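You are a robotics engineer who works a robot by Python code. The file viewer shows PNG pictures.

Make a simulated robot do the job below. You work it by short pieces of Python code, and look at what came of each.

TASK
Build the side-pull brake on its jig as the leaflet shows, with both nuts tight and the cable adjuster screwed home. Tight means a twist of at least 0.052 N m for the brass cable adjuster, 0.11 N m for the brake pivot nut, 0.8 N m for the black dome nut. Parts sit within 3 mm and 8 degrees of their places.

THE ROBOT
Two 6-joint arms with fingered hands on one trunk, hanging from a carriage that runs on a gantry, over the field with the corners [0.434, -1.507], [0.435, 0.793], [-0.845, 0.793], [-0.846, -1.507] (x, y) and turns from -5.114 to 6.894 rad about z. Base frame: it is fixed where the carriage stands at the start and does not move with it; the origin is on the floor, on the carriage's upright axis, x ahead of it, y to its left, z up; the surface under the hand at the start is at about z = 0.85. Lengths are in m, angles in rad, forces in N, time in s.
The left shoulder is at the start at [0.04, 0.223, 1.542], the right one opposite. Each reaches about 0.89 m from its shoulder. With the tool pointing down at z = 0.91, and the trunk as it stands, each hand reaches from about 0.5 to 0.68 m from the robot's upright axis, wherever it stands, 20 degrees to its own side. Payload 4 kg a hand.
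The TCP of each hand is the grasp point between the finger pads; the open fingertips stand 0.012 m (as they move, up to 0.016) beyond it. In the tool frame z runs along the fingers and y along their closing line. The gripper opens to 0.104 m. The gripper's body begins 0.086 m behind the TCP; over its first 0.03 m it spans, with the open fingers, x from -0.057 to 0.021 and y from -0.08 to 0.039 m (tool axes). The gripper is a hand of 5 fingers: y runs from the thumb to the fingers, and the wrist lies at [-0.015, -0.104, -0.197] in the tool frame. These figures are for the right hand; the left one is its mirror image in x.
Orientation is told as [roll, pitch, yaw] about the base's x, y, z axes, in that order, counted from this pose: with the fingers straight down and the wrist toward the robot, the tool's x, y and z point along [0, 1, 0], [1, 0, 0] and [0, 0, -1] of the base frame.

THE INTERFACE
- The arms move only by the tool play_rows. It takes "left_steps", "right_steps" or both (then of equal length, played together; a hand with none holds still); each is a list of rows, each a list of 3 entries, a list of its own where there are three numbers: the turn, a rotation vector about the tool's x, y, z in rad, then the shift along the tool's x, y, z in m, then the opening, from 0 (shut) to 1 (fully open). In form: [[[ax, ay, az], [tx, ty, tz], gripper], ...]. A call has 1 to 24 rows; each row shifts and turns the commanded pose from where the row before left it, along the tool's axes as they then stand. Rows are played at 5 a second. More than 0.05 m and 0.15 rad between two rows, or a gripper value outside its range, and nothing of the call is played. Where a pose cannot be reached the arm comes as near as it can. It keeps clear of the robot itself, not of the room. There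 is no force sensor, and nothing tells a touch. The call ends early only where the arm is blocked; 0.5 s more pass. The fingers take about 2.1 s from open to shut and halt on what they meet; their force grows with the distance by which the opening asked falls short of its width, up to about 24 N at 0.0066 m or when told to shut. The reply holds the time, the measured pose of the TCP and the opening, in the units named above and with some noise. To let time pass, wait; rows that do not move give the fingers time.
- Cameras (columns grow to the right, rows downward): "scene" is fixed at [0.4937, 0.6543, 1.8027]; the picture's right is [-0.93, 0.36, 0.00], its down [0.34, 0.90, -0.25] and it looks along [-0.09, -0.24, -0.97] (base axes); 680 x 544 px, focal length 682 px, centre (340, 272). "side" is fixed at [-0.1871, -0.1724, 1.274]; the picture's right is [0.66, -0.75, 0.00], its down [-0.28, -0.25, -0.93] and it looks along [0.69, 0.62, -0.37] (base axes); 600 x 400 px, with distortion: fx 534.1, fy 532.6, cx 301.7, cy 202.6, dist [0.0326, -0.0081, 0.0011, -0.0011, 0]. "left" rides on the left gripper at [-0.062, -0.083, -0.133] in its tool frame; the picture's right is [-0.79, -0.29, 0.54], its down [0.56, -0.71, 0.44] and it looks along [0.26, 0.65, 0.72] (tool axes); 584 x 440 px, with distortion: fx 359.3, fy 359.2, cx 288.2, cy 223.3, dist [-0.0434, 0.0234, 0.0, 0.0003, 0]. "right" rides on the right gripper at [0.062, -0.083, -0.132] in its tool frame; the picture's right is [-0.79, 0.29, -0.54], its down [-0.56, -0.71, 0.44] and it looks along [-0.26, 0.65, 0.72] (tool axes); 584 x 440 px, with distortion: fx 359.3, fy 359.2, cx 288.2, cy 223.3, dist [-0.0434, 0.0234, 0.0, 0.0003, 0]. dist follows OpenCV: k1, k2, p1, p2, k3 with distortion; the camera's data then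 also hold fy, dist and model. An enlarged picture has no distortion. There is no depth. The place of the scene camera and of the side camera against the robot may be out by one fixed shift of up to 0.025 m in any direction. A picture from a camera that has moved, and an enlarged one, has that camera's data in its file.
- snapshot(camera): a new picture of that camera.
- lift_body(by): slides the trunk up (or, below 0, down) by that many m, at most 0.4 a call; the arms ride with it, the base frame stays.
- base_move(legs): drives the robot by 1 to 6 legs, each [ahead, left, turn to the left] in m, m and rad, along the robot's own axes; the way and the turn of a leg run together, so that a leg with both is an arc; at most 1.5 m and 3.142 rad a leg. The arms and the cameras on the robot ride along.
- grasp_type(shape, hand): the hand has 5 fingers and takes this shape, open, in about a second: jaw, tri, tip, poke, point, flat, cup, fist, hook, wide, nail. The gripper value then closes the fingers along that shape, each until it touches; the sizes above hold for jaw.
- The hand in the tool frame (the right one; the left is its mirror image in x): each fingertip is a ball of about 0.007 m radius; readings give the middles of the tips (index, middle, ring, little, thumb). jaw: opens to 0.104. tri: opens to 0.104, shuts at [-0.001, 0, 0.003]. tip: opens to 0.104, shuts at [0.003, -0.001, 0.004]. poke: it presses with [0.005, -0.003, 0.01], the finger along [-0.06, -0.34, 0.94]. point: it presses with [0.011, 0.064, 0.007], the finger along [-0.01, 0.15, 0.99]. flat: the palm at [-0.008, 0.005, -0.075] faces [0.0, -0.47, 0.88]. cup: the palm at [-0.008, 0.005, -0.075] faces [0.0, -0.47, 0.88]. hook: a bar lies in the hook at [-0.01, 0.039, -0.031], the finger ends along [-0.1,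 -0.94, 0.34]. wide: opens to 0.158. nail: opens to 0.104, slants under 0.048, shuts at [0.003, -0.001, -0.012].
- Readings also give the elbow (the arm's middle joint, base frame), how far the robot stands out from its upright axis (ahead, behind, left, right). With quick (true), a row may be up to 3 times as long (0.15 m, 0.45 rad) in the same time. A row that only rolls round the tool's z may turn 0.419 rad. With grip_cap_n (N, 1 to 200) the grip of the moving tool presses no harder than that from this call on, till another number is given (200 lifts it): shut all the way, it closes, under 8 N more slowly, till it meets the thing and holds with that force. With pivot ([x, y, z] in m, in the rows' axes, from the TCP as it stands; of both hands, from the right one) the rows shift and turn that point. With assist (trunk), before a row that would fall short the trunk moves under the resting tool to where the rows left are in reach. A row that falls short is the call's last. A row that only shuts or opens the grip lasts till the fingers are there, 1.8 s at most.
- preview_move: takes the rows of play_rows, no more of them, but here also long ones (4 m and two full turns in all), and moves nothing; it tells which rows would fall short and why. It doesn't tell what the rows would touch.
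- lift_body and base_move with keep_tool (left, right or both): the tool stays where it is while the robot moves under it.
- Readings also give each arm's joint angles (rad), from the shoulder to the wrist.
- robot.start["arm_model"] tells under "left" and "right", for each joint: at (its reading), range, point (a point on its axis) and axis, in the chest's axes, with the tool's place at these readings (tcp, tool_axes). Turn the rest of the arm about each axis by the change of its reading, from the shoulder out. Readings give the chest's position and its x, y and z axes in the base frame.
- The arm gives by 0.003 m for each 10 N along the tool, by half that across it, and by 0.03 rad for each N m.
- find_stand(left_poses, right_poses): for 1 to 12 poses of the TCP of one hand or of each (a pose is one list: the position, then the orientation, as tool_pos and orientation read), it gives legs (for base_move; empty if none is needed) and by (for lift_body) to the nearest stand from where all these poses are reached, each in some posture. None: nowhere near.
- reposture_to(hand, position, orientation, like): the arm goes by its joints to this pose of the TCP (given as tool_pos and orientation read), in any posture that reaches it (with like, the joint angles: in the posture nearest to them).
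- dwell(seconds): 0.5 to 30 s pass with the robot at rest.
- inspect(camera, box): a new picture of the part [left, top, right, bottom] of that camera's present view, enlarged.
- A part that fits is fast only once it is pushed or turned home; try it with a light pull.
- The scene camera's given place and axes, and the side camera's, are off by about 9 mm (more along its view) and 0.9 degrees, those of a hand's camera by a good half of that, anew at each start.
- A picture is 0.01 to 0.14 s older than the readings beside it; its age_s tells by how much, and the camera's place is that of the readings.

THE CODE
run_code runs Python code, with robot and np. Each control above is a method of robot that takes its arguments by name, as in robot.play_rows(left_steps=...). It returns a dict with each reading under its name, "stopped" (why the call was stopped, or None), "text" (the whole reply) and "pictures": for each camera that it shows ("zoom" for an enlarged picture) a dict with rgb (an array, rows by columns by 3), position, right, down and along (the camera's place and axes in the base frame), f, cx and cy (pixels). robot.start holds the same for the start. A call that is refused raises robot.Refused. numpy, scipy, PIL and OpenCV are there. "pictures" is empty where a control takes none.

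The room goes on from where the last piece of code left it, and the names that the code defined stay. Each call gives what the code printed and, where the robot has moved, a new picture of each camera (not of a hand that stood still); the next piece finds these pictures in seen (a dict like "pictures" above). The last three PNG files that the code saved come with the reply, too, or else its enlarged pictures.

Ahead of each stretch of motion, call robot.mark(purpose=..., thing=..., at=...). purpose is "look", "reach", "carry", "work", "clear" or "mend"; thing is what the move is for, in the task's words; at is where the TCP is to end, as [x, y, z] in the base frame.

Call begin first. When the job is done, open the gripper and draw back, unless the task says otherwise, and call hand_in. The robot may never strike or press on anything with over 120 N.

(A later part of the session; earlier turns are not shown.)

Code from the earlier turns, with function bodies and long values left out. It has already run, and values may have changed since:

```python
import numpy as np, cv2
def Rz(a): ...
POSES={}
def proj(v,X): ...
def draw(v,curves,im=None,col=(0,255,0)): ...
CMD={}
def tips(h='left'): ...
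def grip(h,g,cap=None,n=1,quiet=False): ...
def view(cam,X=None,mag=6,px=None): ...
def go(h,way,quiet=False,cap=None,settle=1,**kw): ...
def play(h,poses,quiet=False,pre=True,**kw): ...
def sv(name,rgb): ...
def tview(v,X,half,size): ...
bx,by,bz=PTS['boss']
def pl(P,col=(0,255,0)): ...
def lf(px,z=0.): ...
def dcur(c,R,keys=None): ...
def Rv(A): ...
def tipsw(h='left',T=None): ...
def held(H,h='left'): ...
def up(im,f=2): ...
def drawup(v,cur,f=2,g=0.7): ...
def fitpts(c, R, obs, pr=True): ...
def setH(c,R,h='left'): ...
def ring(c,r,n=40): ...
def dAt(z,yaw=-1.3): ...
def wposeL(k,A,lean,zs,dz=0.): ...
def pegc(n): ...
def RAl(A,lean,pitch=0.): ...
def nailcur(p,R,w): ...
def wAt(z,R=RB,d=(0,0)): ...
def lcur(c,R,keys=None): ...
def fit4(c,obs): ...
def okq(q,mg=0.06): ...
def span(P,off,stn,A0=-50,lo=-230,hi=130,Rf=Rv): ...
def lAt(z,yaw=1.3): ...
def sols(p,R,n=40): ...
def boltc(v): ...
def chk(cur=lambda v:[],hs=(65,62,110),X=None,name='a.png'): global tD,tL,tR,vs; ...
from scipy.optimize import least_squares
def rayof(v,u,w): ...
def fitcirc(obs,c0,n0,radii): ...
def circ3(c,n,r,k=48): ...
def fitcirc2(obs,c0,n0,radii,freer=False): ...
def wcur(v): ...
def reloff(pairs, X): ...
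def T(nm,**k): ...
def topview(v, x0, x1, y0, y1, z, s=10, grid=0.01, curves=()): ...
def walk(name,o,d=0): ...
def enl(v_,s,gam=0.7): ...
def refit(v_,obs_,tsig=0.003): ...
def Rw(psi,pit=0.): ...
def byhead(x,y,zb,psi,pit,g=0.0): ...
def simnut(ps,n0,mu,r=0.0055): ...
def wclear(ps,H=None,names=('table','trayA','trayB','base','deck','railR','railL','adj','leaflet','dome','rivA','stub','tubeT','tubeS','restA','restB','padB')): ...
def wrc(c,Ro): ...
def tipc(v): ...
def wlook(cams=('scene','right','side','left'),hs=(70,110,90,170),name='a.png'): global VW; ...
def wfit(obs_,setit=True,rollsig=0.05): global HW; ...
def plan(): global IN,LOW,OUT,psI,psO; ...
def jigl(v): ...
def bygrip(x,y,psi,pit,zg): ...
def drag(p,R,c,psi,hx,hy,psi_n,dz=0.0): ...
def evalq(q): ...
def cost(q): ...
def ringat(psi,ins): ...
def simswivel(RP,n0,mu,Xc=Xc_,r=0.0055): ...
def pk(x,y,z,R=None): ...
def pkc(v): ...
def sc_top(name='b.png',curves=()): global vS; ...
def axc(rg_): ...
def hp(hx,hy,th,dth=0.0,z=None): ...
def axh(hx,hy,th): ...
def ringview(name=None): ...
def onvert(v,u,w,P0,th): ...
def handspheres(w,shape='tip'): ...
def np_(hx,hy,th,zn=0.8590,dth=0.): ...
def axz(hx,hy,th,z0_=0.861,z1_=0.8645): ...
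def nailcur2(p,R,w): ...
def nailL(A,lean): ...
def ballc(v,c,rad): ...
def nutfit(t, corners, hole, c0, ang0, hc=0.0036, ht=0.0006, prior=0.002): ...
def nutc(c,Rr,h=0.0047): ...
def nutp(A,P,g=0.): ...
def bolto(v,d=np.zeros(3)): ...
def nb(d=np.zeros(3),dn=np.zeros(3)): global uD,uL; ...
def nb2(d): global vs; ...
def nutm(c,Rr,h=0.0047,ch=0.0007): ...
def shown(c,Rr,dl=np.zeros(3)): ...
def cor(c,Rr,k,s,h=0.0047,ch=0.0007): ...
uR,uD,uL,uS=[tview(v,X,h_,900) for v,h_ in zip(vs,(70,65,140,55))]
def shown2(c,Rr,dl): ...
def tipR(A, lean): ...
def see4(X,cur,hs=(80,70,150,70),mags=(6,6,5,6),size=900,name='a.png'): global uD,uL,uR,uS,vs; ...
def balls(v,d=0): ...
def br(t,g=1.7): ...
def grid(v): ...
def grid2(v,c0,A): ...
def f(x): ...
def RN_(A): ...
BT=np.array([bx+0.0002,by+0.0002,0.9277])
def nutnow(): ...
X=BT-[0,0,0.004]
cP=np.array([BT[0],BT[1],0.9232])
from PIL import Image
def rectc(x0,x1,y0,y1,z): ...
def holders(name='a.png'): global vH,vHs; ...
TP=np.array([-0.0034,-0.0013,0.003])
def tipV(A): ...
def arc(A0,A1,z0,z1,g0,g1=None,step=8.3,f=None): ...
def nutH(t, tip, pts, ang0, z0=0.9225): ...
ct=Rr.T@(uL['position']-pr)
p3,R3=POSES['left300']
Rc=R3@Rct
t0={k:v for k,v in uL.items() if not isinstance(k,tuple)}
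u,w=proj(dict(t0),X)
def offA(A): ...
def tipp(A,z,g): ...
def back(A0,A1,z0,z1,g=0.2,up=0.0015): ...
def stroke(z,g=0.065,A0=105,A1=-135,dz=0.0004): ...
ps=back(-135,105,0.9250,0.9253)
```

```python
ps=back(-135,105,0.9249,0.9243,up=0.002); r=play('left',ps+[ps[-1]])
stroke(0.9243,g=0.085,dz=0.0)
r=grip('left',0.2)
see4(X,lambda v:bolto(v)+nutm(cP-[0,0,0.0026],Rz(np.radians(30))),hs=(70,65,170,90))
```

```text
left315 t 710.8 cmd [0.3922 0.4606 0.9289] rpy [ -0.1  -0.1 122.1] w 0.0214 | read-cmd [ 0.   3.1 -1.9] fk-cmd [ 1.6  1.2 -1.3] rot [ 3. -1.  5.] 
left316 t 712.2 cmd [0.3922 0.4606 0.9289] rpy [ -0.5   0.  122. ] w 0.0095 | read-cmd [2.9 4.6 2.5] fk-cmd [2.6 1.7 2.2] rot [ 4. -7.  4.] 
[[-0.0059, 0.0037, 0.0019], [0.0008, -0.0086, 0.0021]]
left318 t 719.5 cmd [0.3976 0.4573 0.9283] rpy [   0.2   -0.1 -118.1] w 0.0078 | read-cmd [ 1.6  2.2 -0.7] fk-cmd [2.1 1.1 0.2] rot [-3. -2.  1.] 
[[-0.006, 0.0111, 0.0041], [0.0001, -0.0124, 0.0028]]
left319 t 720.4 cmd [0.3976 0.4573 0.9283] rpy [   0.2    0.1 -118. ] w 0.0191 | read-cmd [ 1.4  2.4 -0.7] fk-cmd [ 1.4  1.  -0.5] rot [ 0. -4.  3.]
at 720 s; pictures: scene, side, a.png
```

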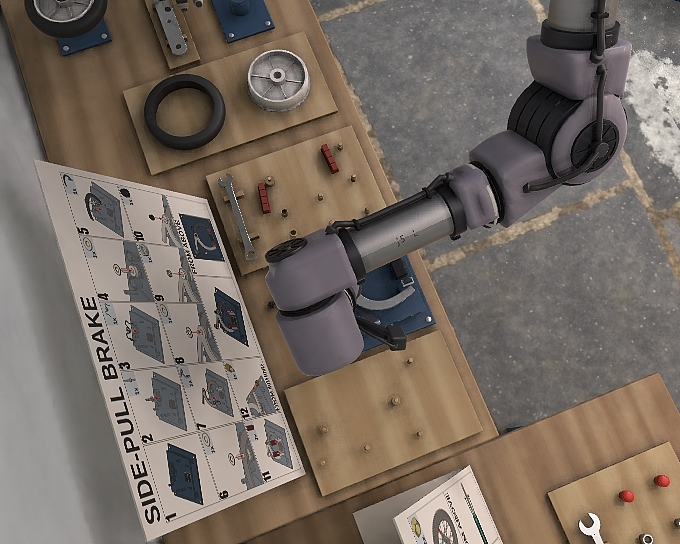

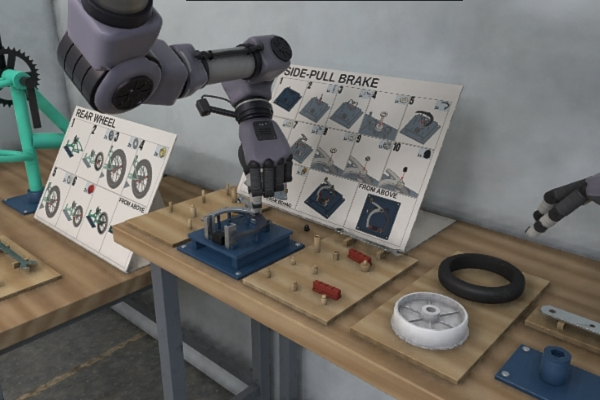

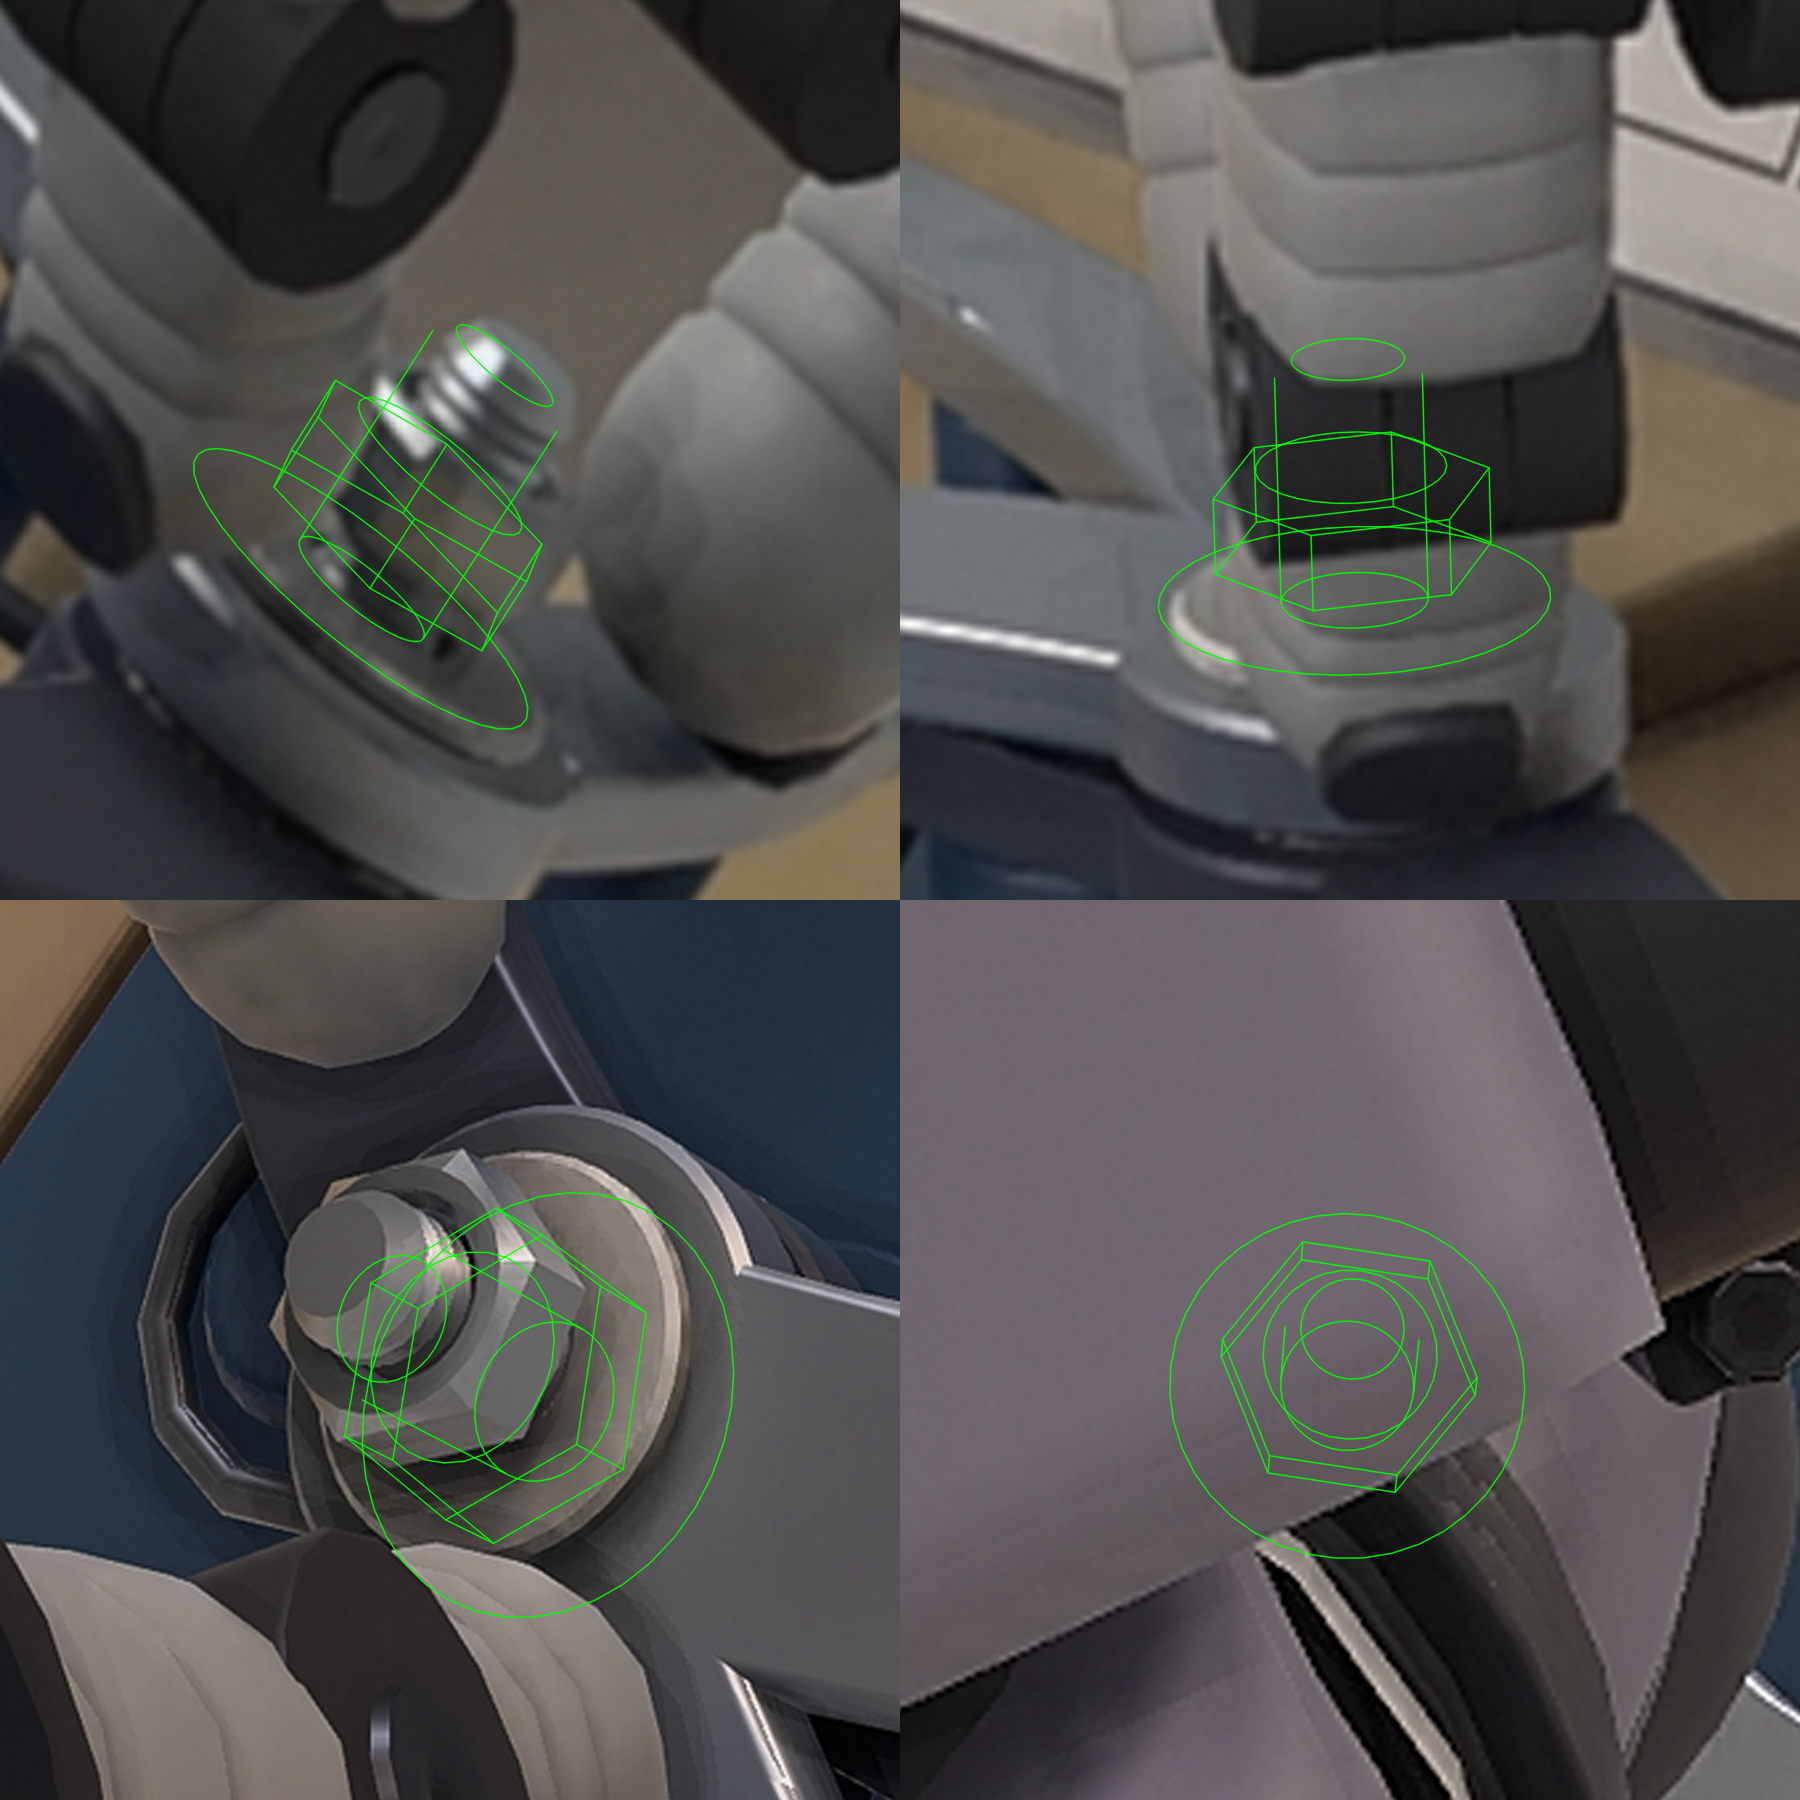

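```python
x=nutH(uL,(336,358),[(2,1,536,362),(1,1,470,510),(3,1,462,249),(5,1,269,425),(2,-1,585,393),(1,-1,524,538),(0,1,337,540)],5)
print(POSES.keys().__len__())
print(r['text'][:1500])
```

```text
res [-1.  0.  0. -1.  1.  2.  2. -1. -1. -0.  2. -2. -1.  1. -2.  2.] z 0.92157 ang 12.6 dxy [-0.6 -2.6] ch 0.55
346
time_s: 720.4
left_tool_pos: [0.399, 0.4597, 0.9276]
left_orientation: [0.003, 0.002, -2.06]
left_width: 0.0191
left_shape: tip
left_fingertips: [[-0.0063, 0.017, 0.0033], [0.01, -0.0036, -0.0471], [0.0256, -0.0072, -0.0549], [0.0426, -0.0104, -0.062], [0.0003, -0.0184, 0.0024]]
left_joint angles: [0.084, 0.677, 0.0, 1.48, 1.244, -1.909, -2.035]
left_elbow: [0.1585, 0.4499, 1.1804]
right_tool_pos: [0.4504, -0.0267, 0.9789]
right_orientation: [-0.027, -0.284, 1.427]
right_width: 0.1038
right_shape: jaw
right_fingertips: [[0.0112, 0.0577, 0.0025], [-0.0098, 0.0583, 0.0038], [-0.0308, 0.0591, 0.0002], [-0.0547, 0.0553, -0.0176], [-0.0003, -0.0592, 0.0024]]
right_joint angles: [-0.051, 0.044, 0.0, 1.695, -2.183, 1.456, 1.716]
right_elbow: [0.1326, -0.2264, 1.0948]
left joints allow a turn about the tool's z of: [0.175, -4.363]
trunk travel left (down, up): [-0.616, 0.184]
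robot x, y, heading: [0.0715, 0.0129, 0.021]
stands out: [0.446, 0.094, 0.579, 0.29]
chest position: [0.0738, 0.0097, 1.4433]
chest axes: [[0.9998, 0.0209, 0.0], [-0.0209, 0.9998, 0.0], [0.0, 0.0, 1.0]]
at 720 s; pictures: none, as the robot has not moved
```

```python
n_=29
ps=arc(-135,102,0.9243,0.9243,0.2); n_=len(ps)
ps=[(p+[0,0,min(0.008,0.002*(i+1))],R,float(np.interp(i,[0,n_-10,n_-5],[0.2,0.2,0.07]))) for i,(p,R,g) in enumerate(ps)]
ps+=[tipp(102,z,0.07) for z in (0.931,0.929,0.927,0.9255,0.9245,0.9240,0.9240)]
r=play('left',ps); print(tips('left')[[0,4]].round(4).tolist())
see4(X,lambda v:bolto(v)+balls(v),hs=(80,75,170,90))
```

```text
left321 t 728.3 cmd [0.3921 0.4608 0.9286] rpy [ -0.3   0.2 118.8] w 0.0065 | read-cmd [ 1.4  4.5 -1.5] fk-cmd [ 2.8  2.1 -0.5] rot [-1. -7. -0.] 
[[-0.0057, 0.0095, 0.0044], [-0.0004, -0.0123, 0.0033]]
at 731 s; pictures: scene, left, side, a.png
```

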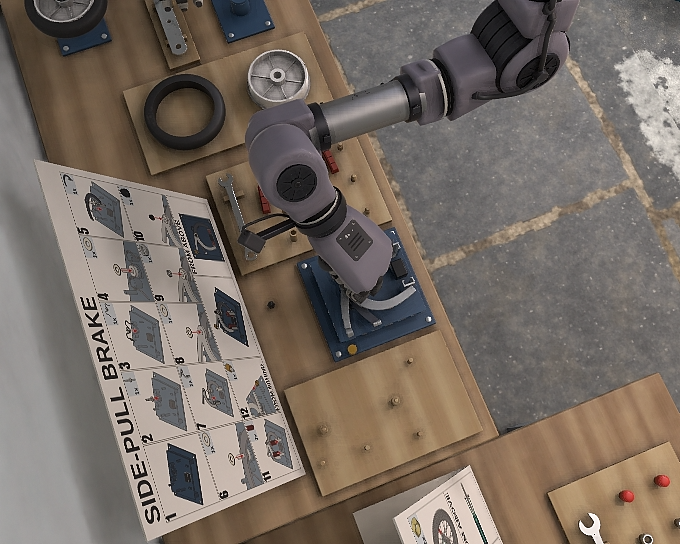

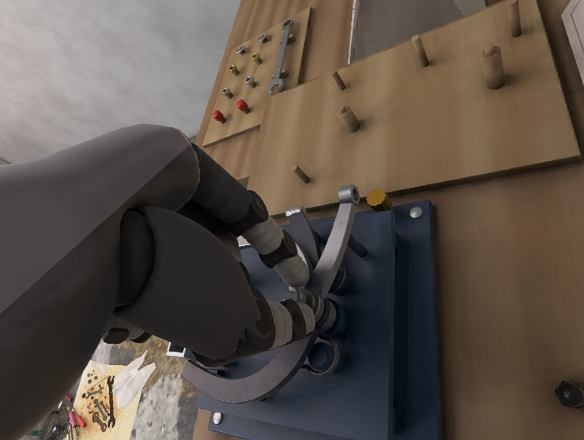

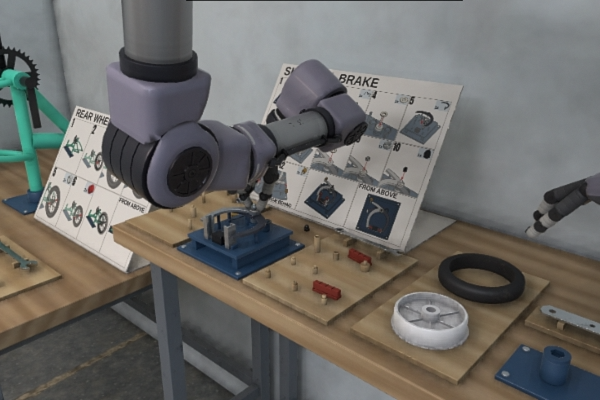

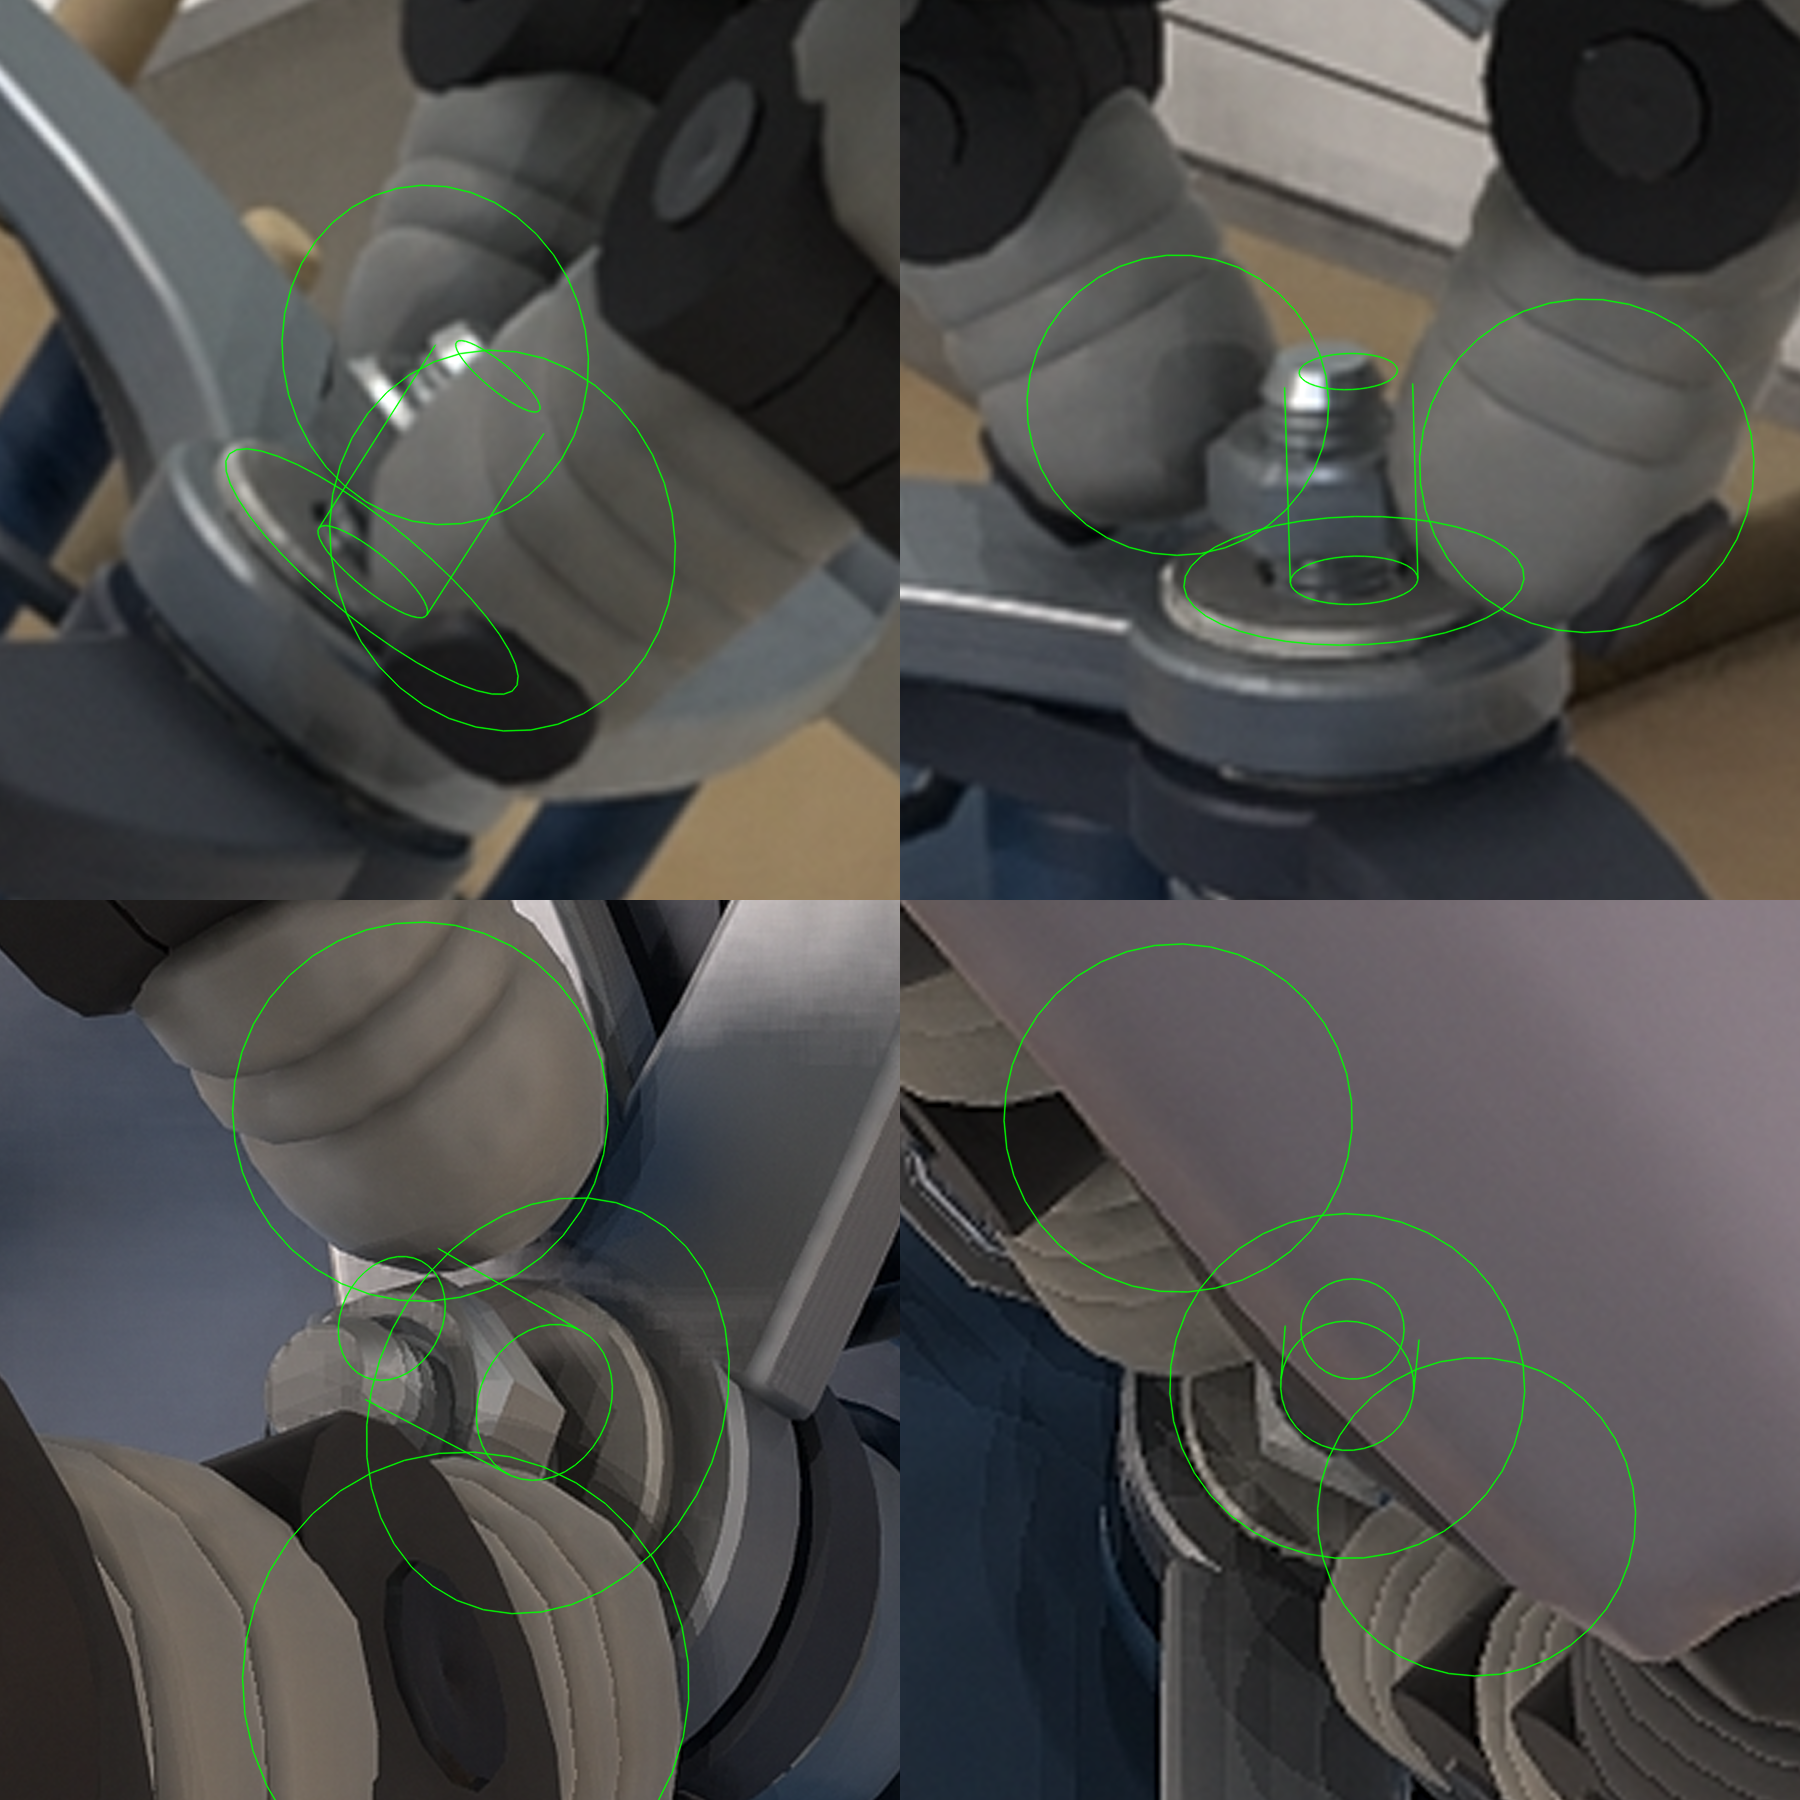

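```python
def dxy(t,tip,dz=0.001):
    s=least_squares(lambda x:np.array(proj(t,BT+[x[0],x[1],dz]))-tip,np.zeros(2),x_scale=0.001); return s.x
print(dxy(uL,(308,480),0.0005)*1000)
p0,R0_=CMD['left']
r=go('left',[(p0+[-0.002,-0.0022,0.0005],R0_,0.07)],v=0.003)
print(tips('left')[[0,4]].round(4).tolist())
see4(X,lambda v:bolto(v)+balls(v),hs=(80,75,170,90))
```

```text
[-2.9253 -2.3509]
left322 t 735.6 cmd [0.3901 0.4586 0.9291] rpy [ -0.3   0.1 118.8] w 0.006 | read-cmd [ 1.   3.4 -3.1] fk-cmd [ 1.7  2.1 -1. ] rot [ 1. -6. -0.] 
[[-0.0057, 0.0095, 0.0044], [-0.0004, -0.0123, 0.0033]]
at 737 s; pictures: scene, side, a.png
```

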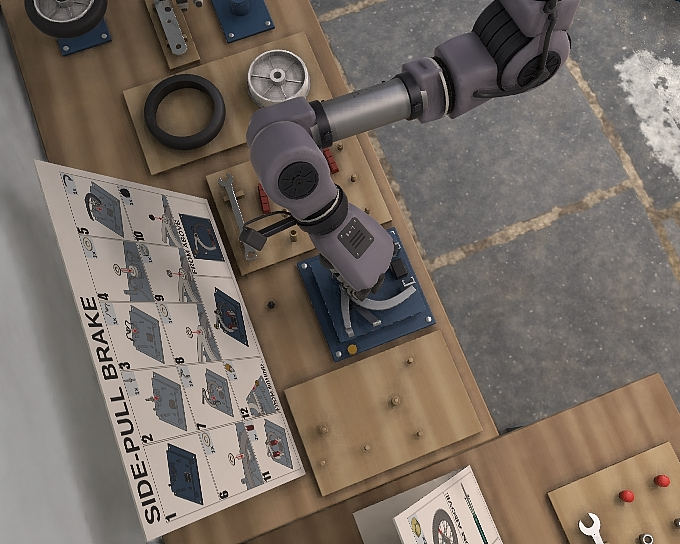

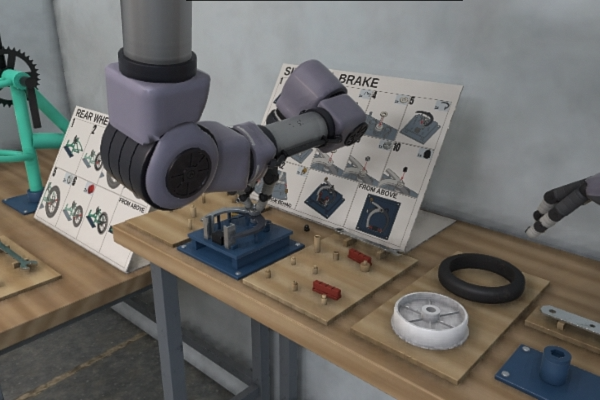

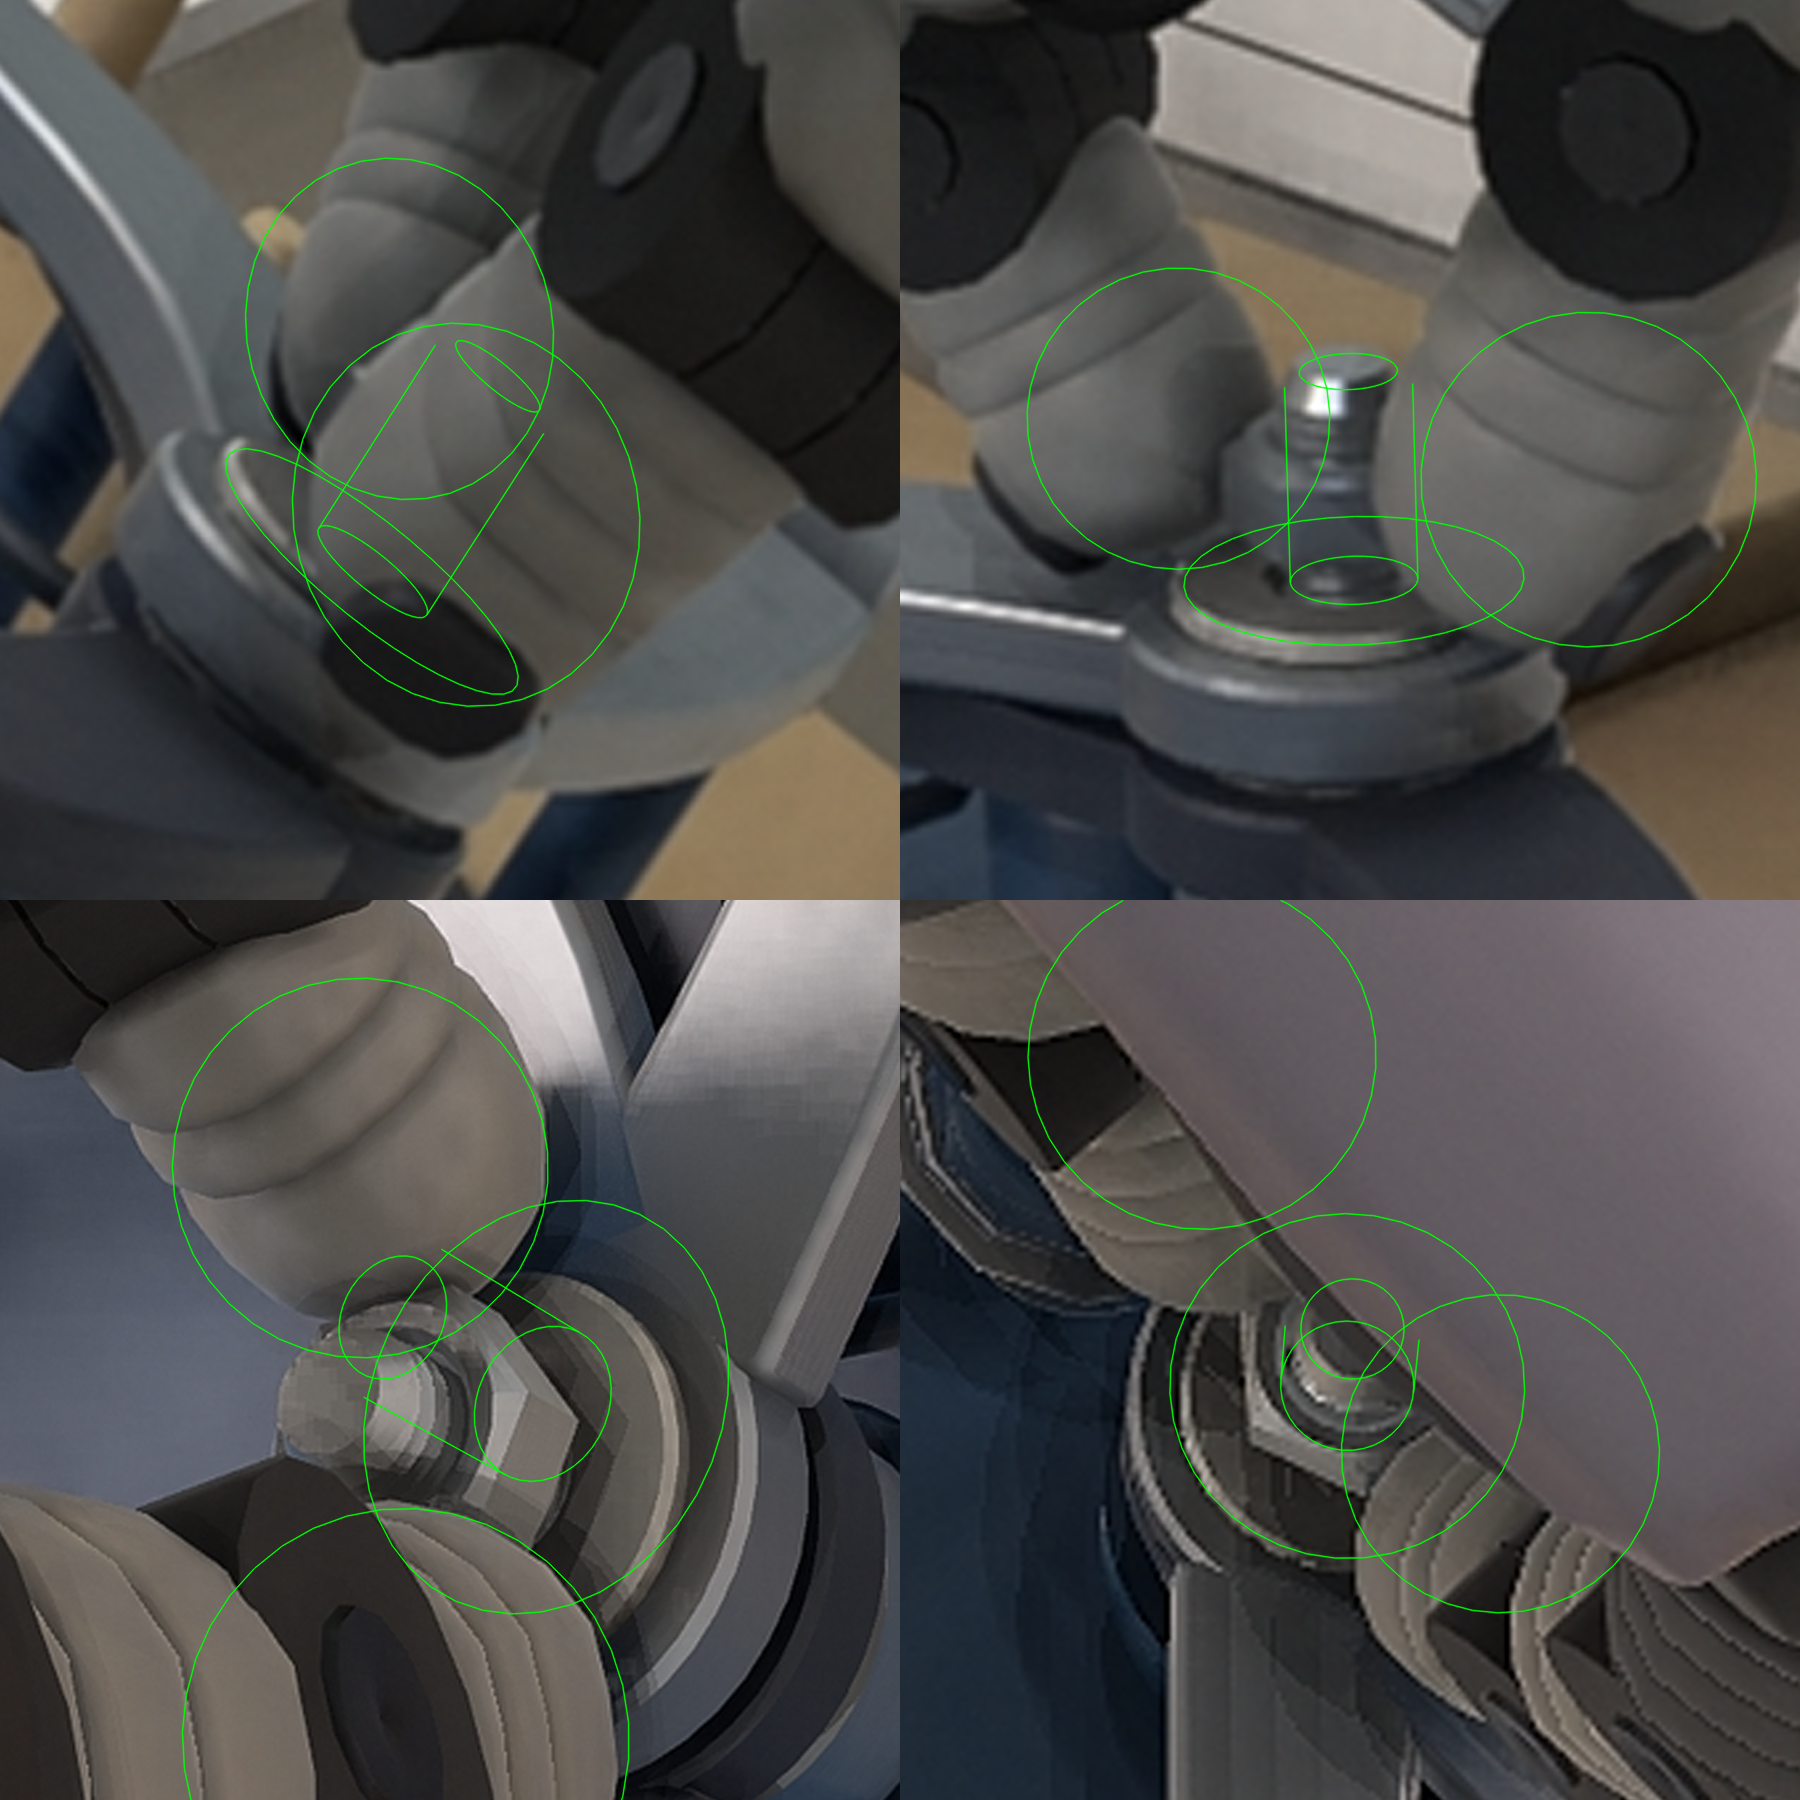

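```python
def offA(A): return np.array([np.interp(A,[-135,-15,50,105],[0.0001,0.0001,0.0,-0.0012]),np.interp(A,[-135,-15,50,105],[-0.0026,-0.0024,-0.0024,-0.0034]),np.interp(A,[-135,-15,105],[0.0010,0.0015,0.0016])])
ps=arc(102,-135,0.9245,0.9241,0.07); r=play('left',ps+[ps[-1]]); print(tips('left')[[0,4]].round(4).tolist())
r=grip('left',0.2)
see4(X,lambda v:bolto(v)+nutm(cP-[0,0,0.0026],Rz(np.radians(15))),hs=(70,65,170,90))
```

```text
left324 t 744.4 cmd [0.3974 0.4572 0.9281] rpy [   0.1    0.2 -118.1] w 0.0064 | read-cmd [ 0.7  3.8 -1.5] fk-cmd [2.2 1.9 0.9] rot [ 2. -2.  2.] 
[[-0.007, 0.0106, 0.0037], [-0.0004, -0.0123, 0.0033]]
left325 t 745.3 cmd [0.3974 0.4572 0.9281] rpy [  -0.1    0.2 -118.1] w 0.0172 | read-cmd [ 0.7  4.  -1.5] fk-cmd [1.3 1.9 0.3] rot [ 3. -1.  2.]
at 745 s; pictures: scene, left, side, a.png
```

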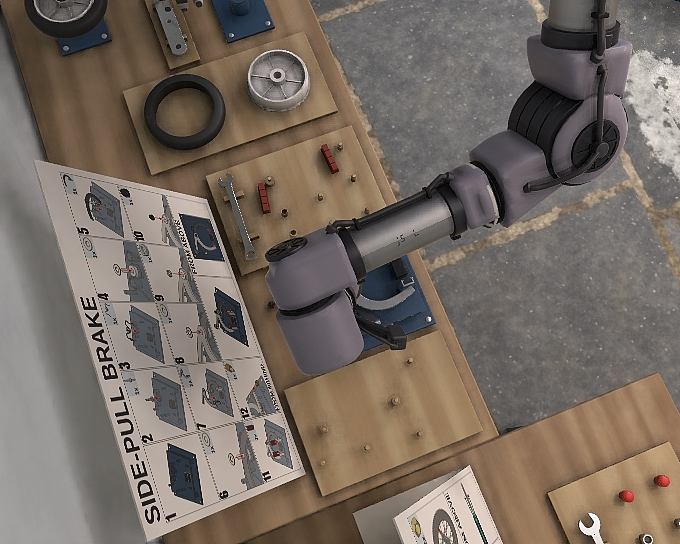

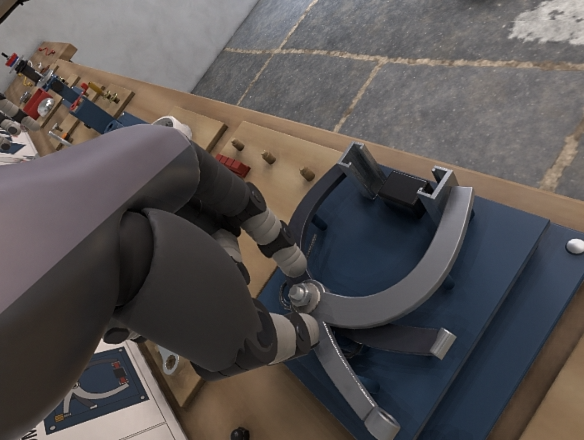

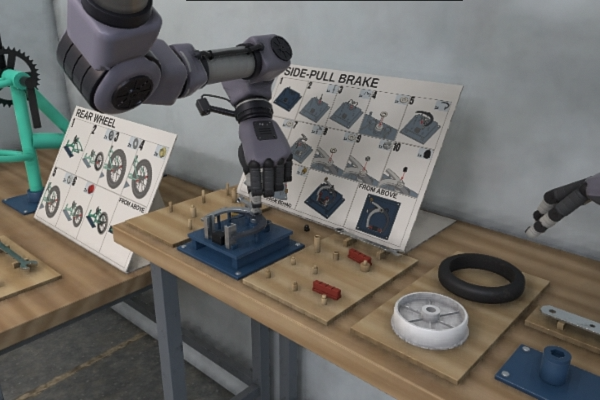

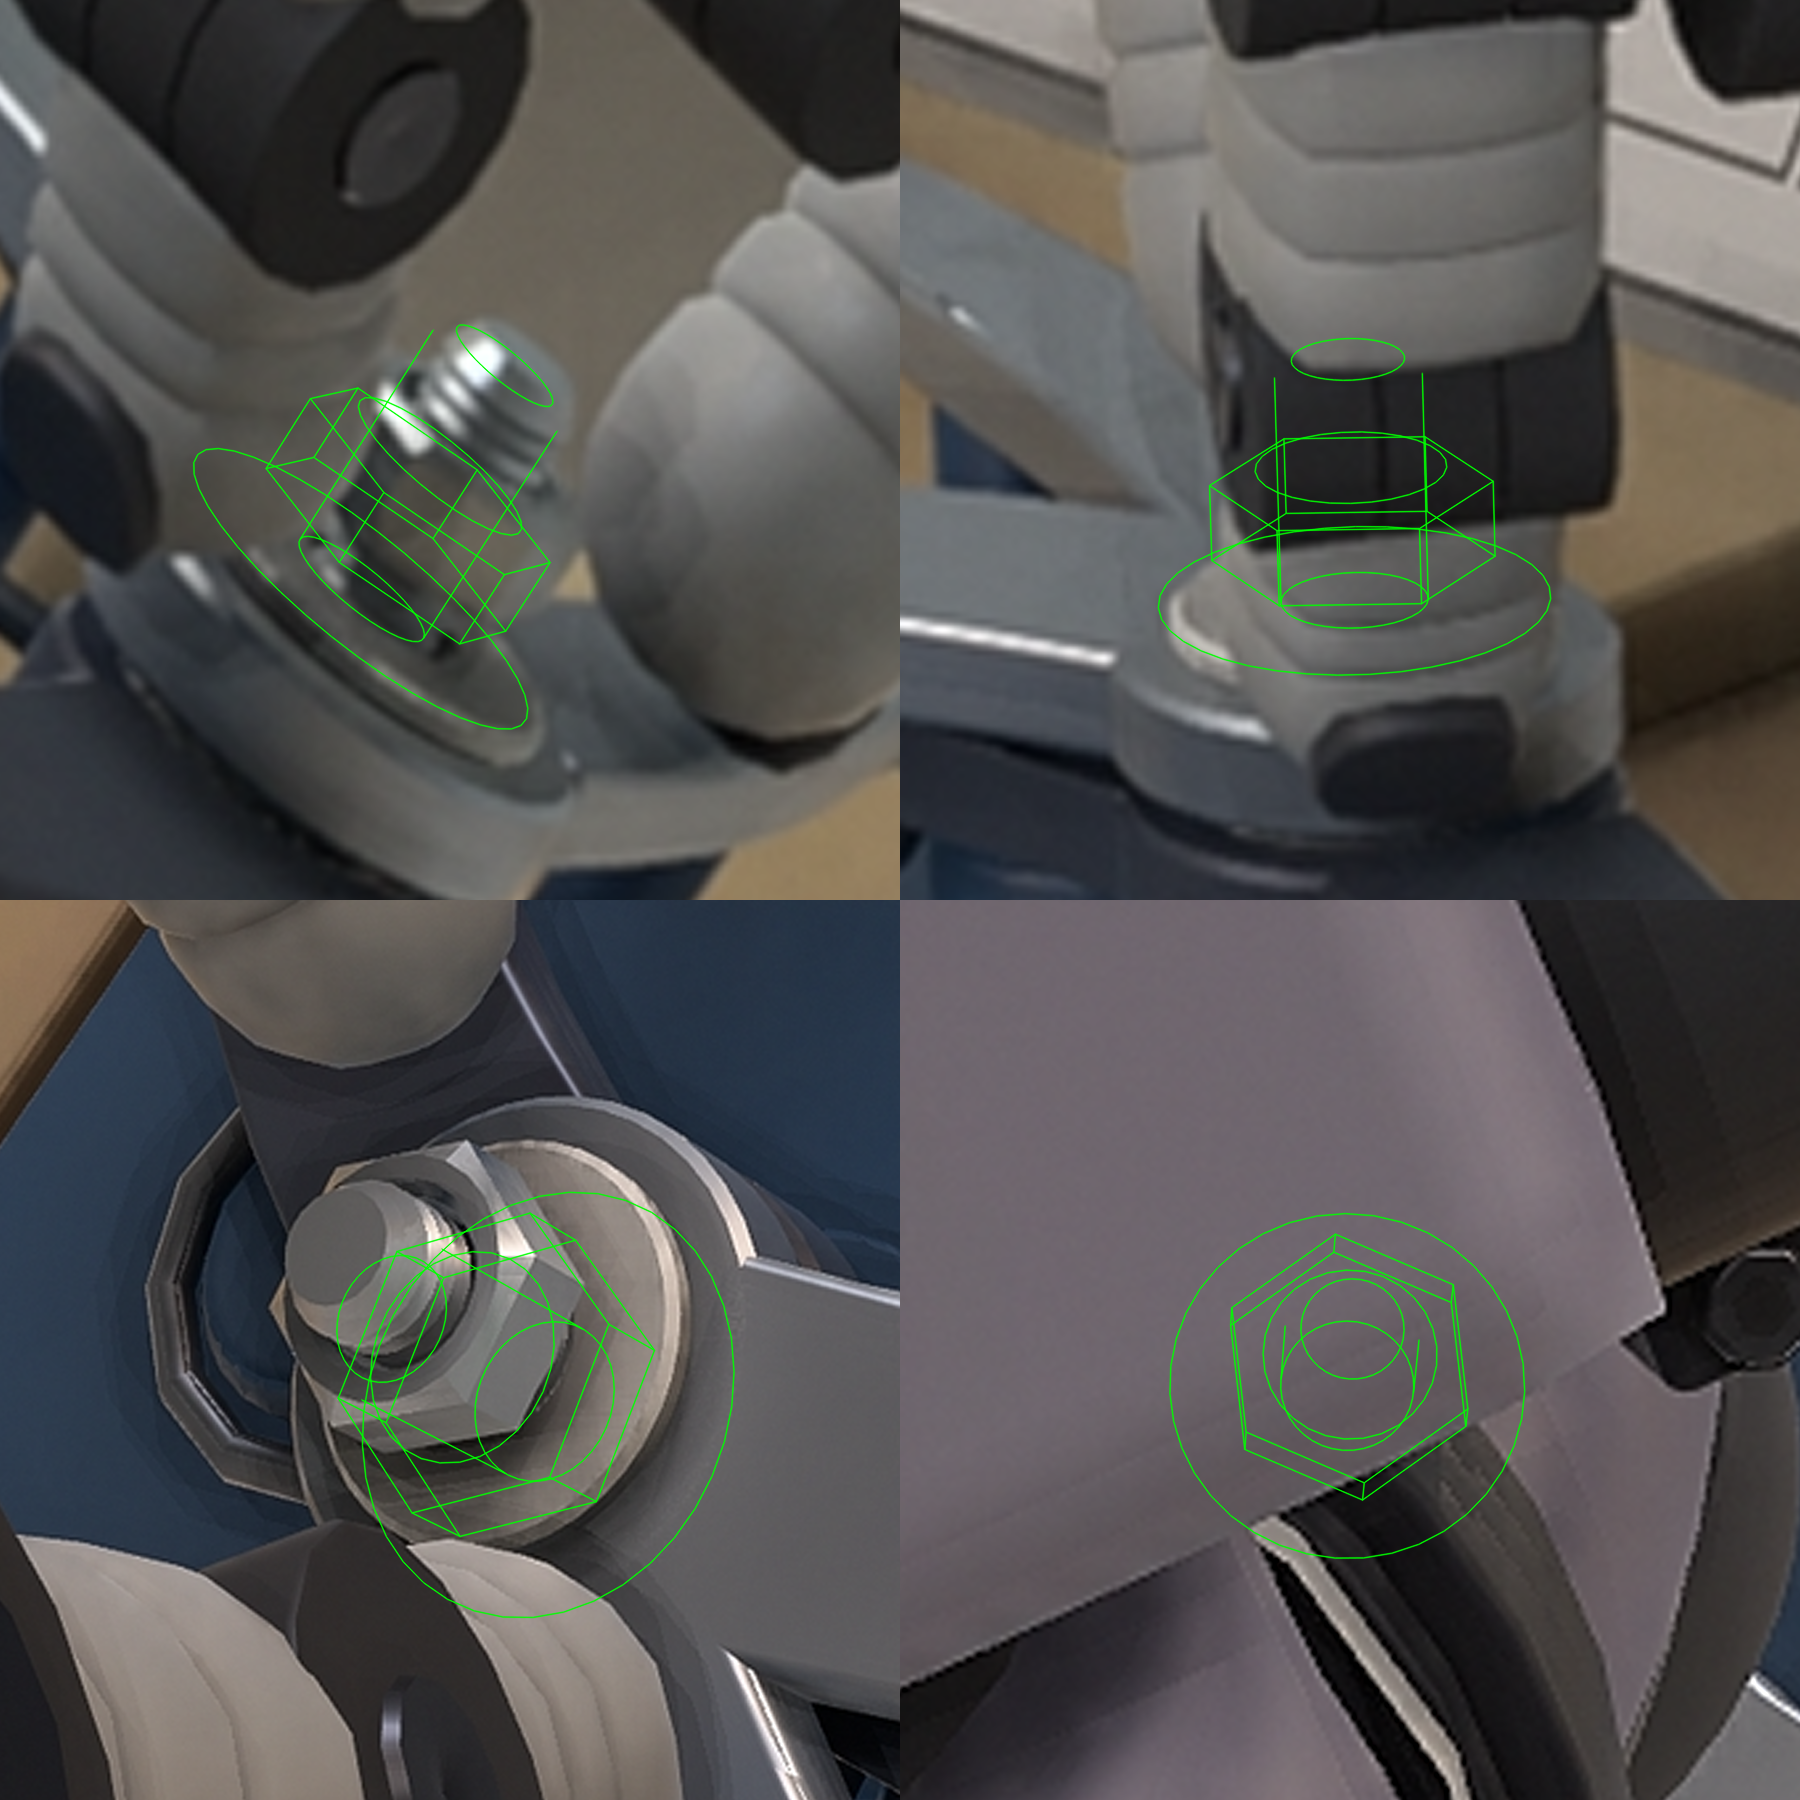

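```python
x=nutH(uL,(336,345),[(2,1,536,357),(1,1,464,497),(3,1,466,240),(5,1,268,408),(2,-1,583,385),(1,-1,517,527),(0,1,331,524)],5)
Xb=np.array([bx,by,0.895])
v1=view('right',Xb,6); v2=view('side',Xb,6); v3=view('left',Xb,4)
sv('a.png',np.hstack([draw(br(tview(v1,Xb,110,900),1.7),[]),draw(br(tview(v2,Xb,100,900),1.7),[])]))
r1=robot.inspect(camera='side',box=[270,80,380,150])['pictures']['zoom']['rgb']
Image.fromarray(np.clip(r1*1.5,0,255).astype(np.uint8)).resize((1540,980),Image.LANCZOS).save('b.png')
```

```text
res [-1.  0. -1. -3.  2.  5.  1. -3. -1. -2.  1. -2. -1.  2. -1.  3.] z 0.92166 ang 10.4 dxy [-0.9 -3. ] ch 0.62
at 745 s; pictures: a.png, b.png
```

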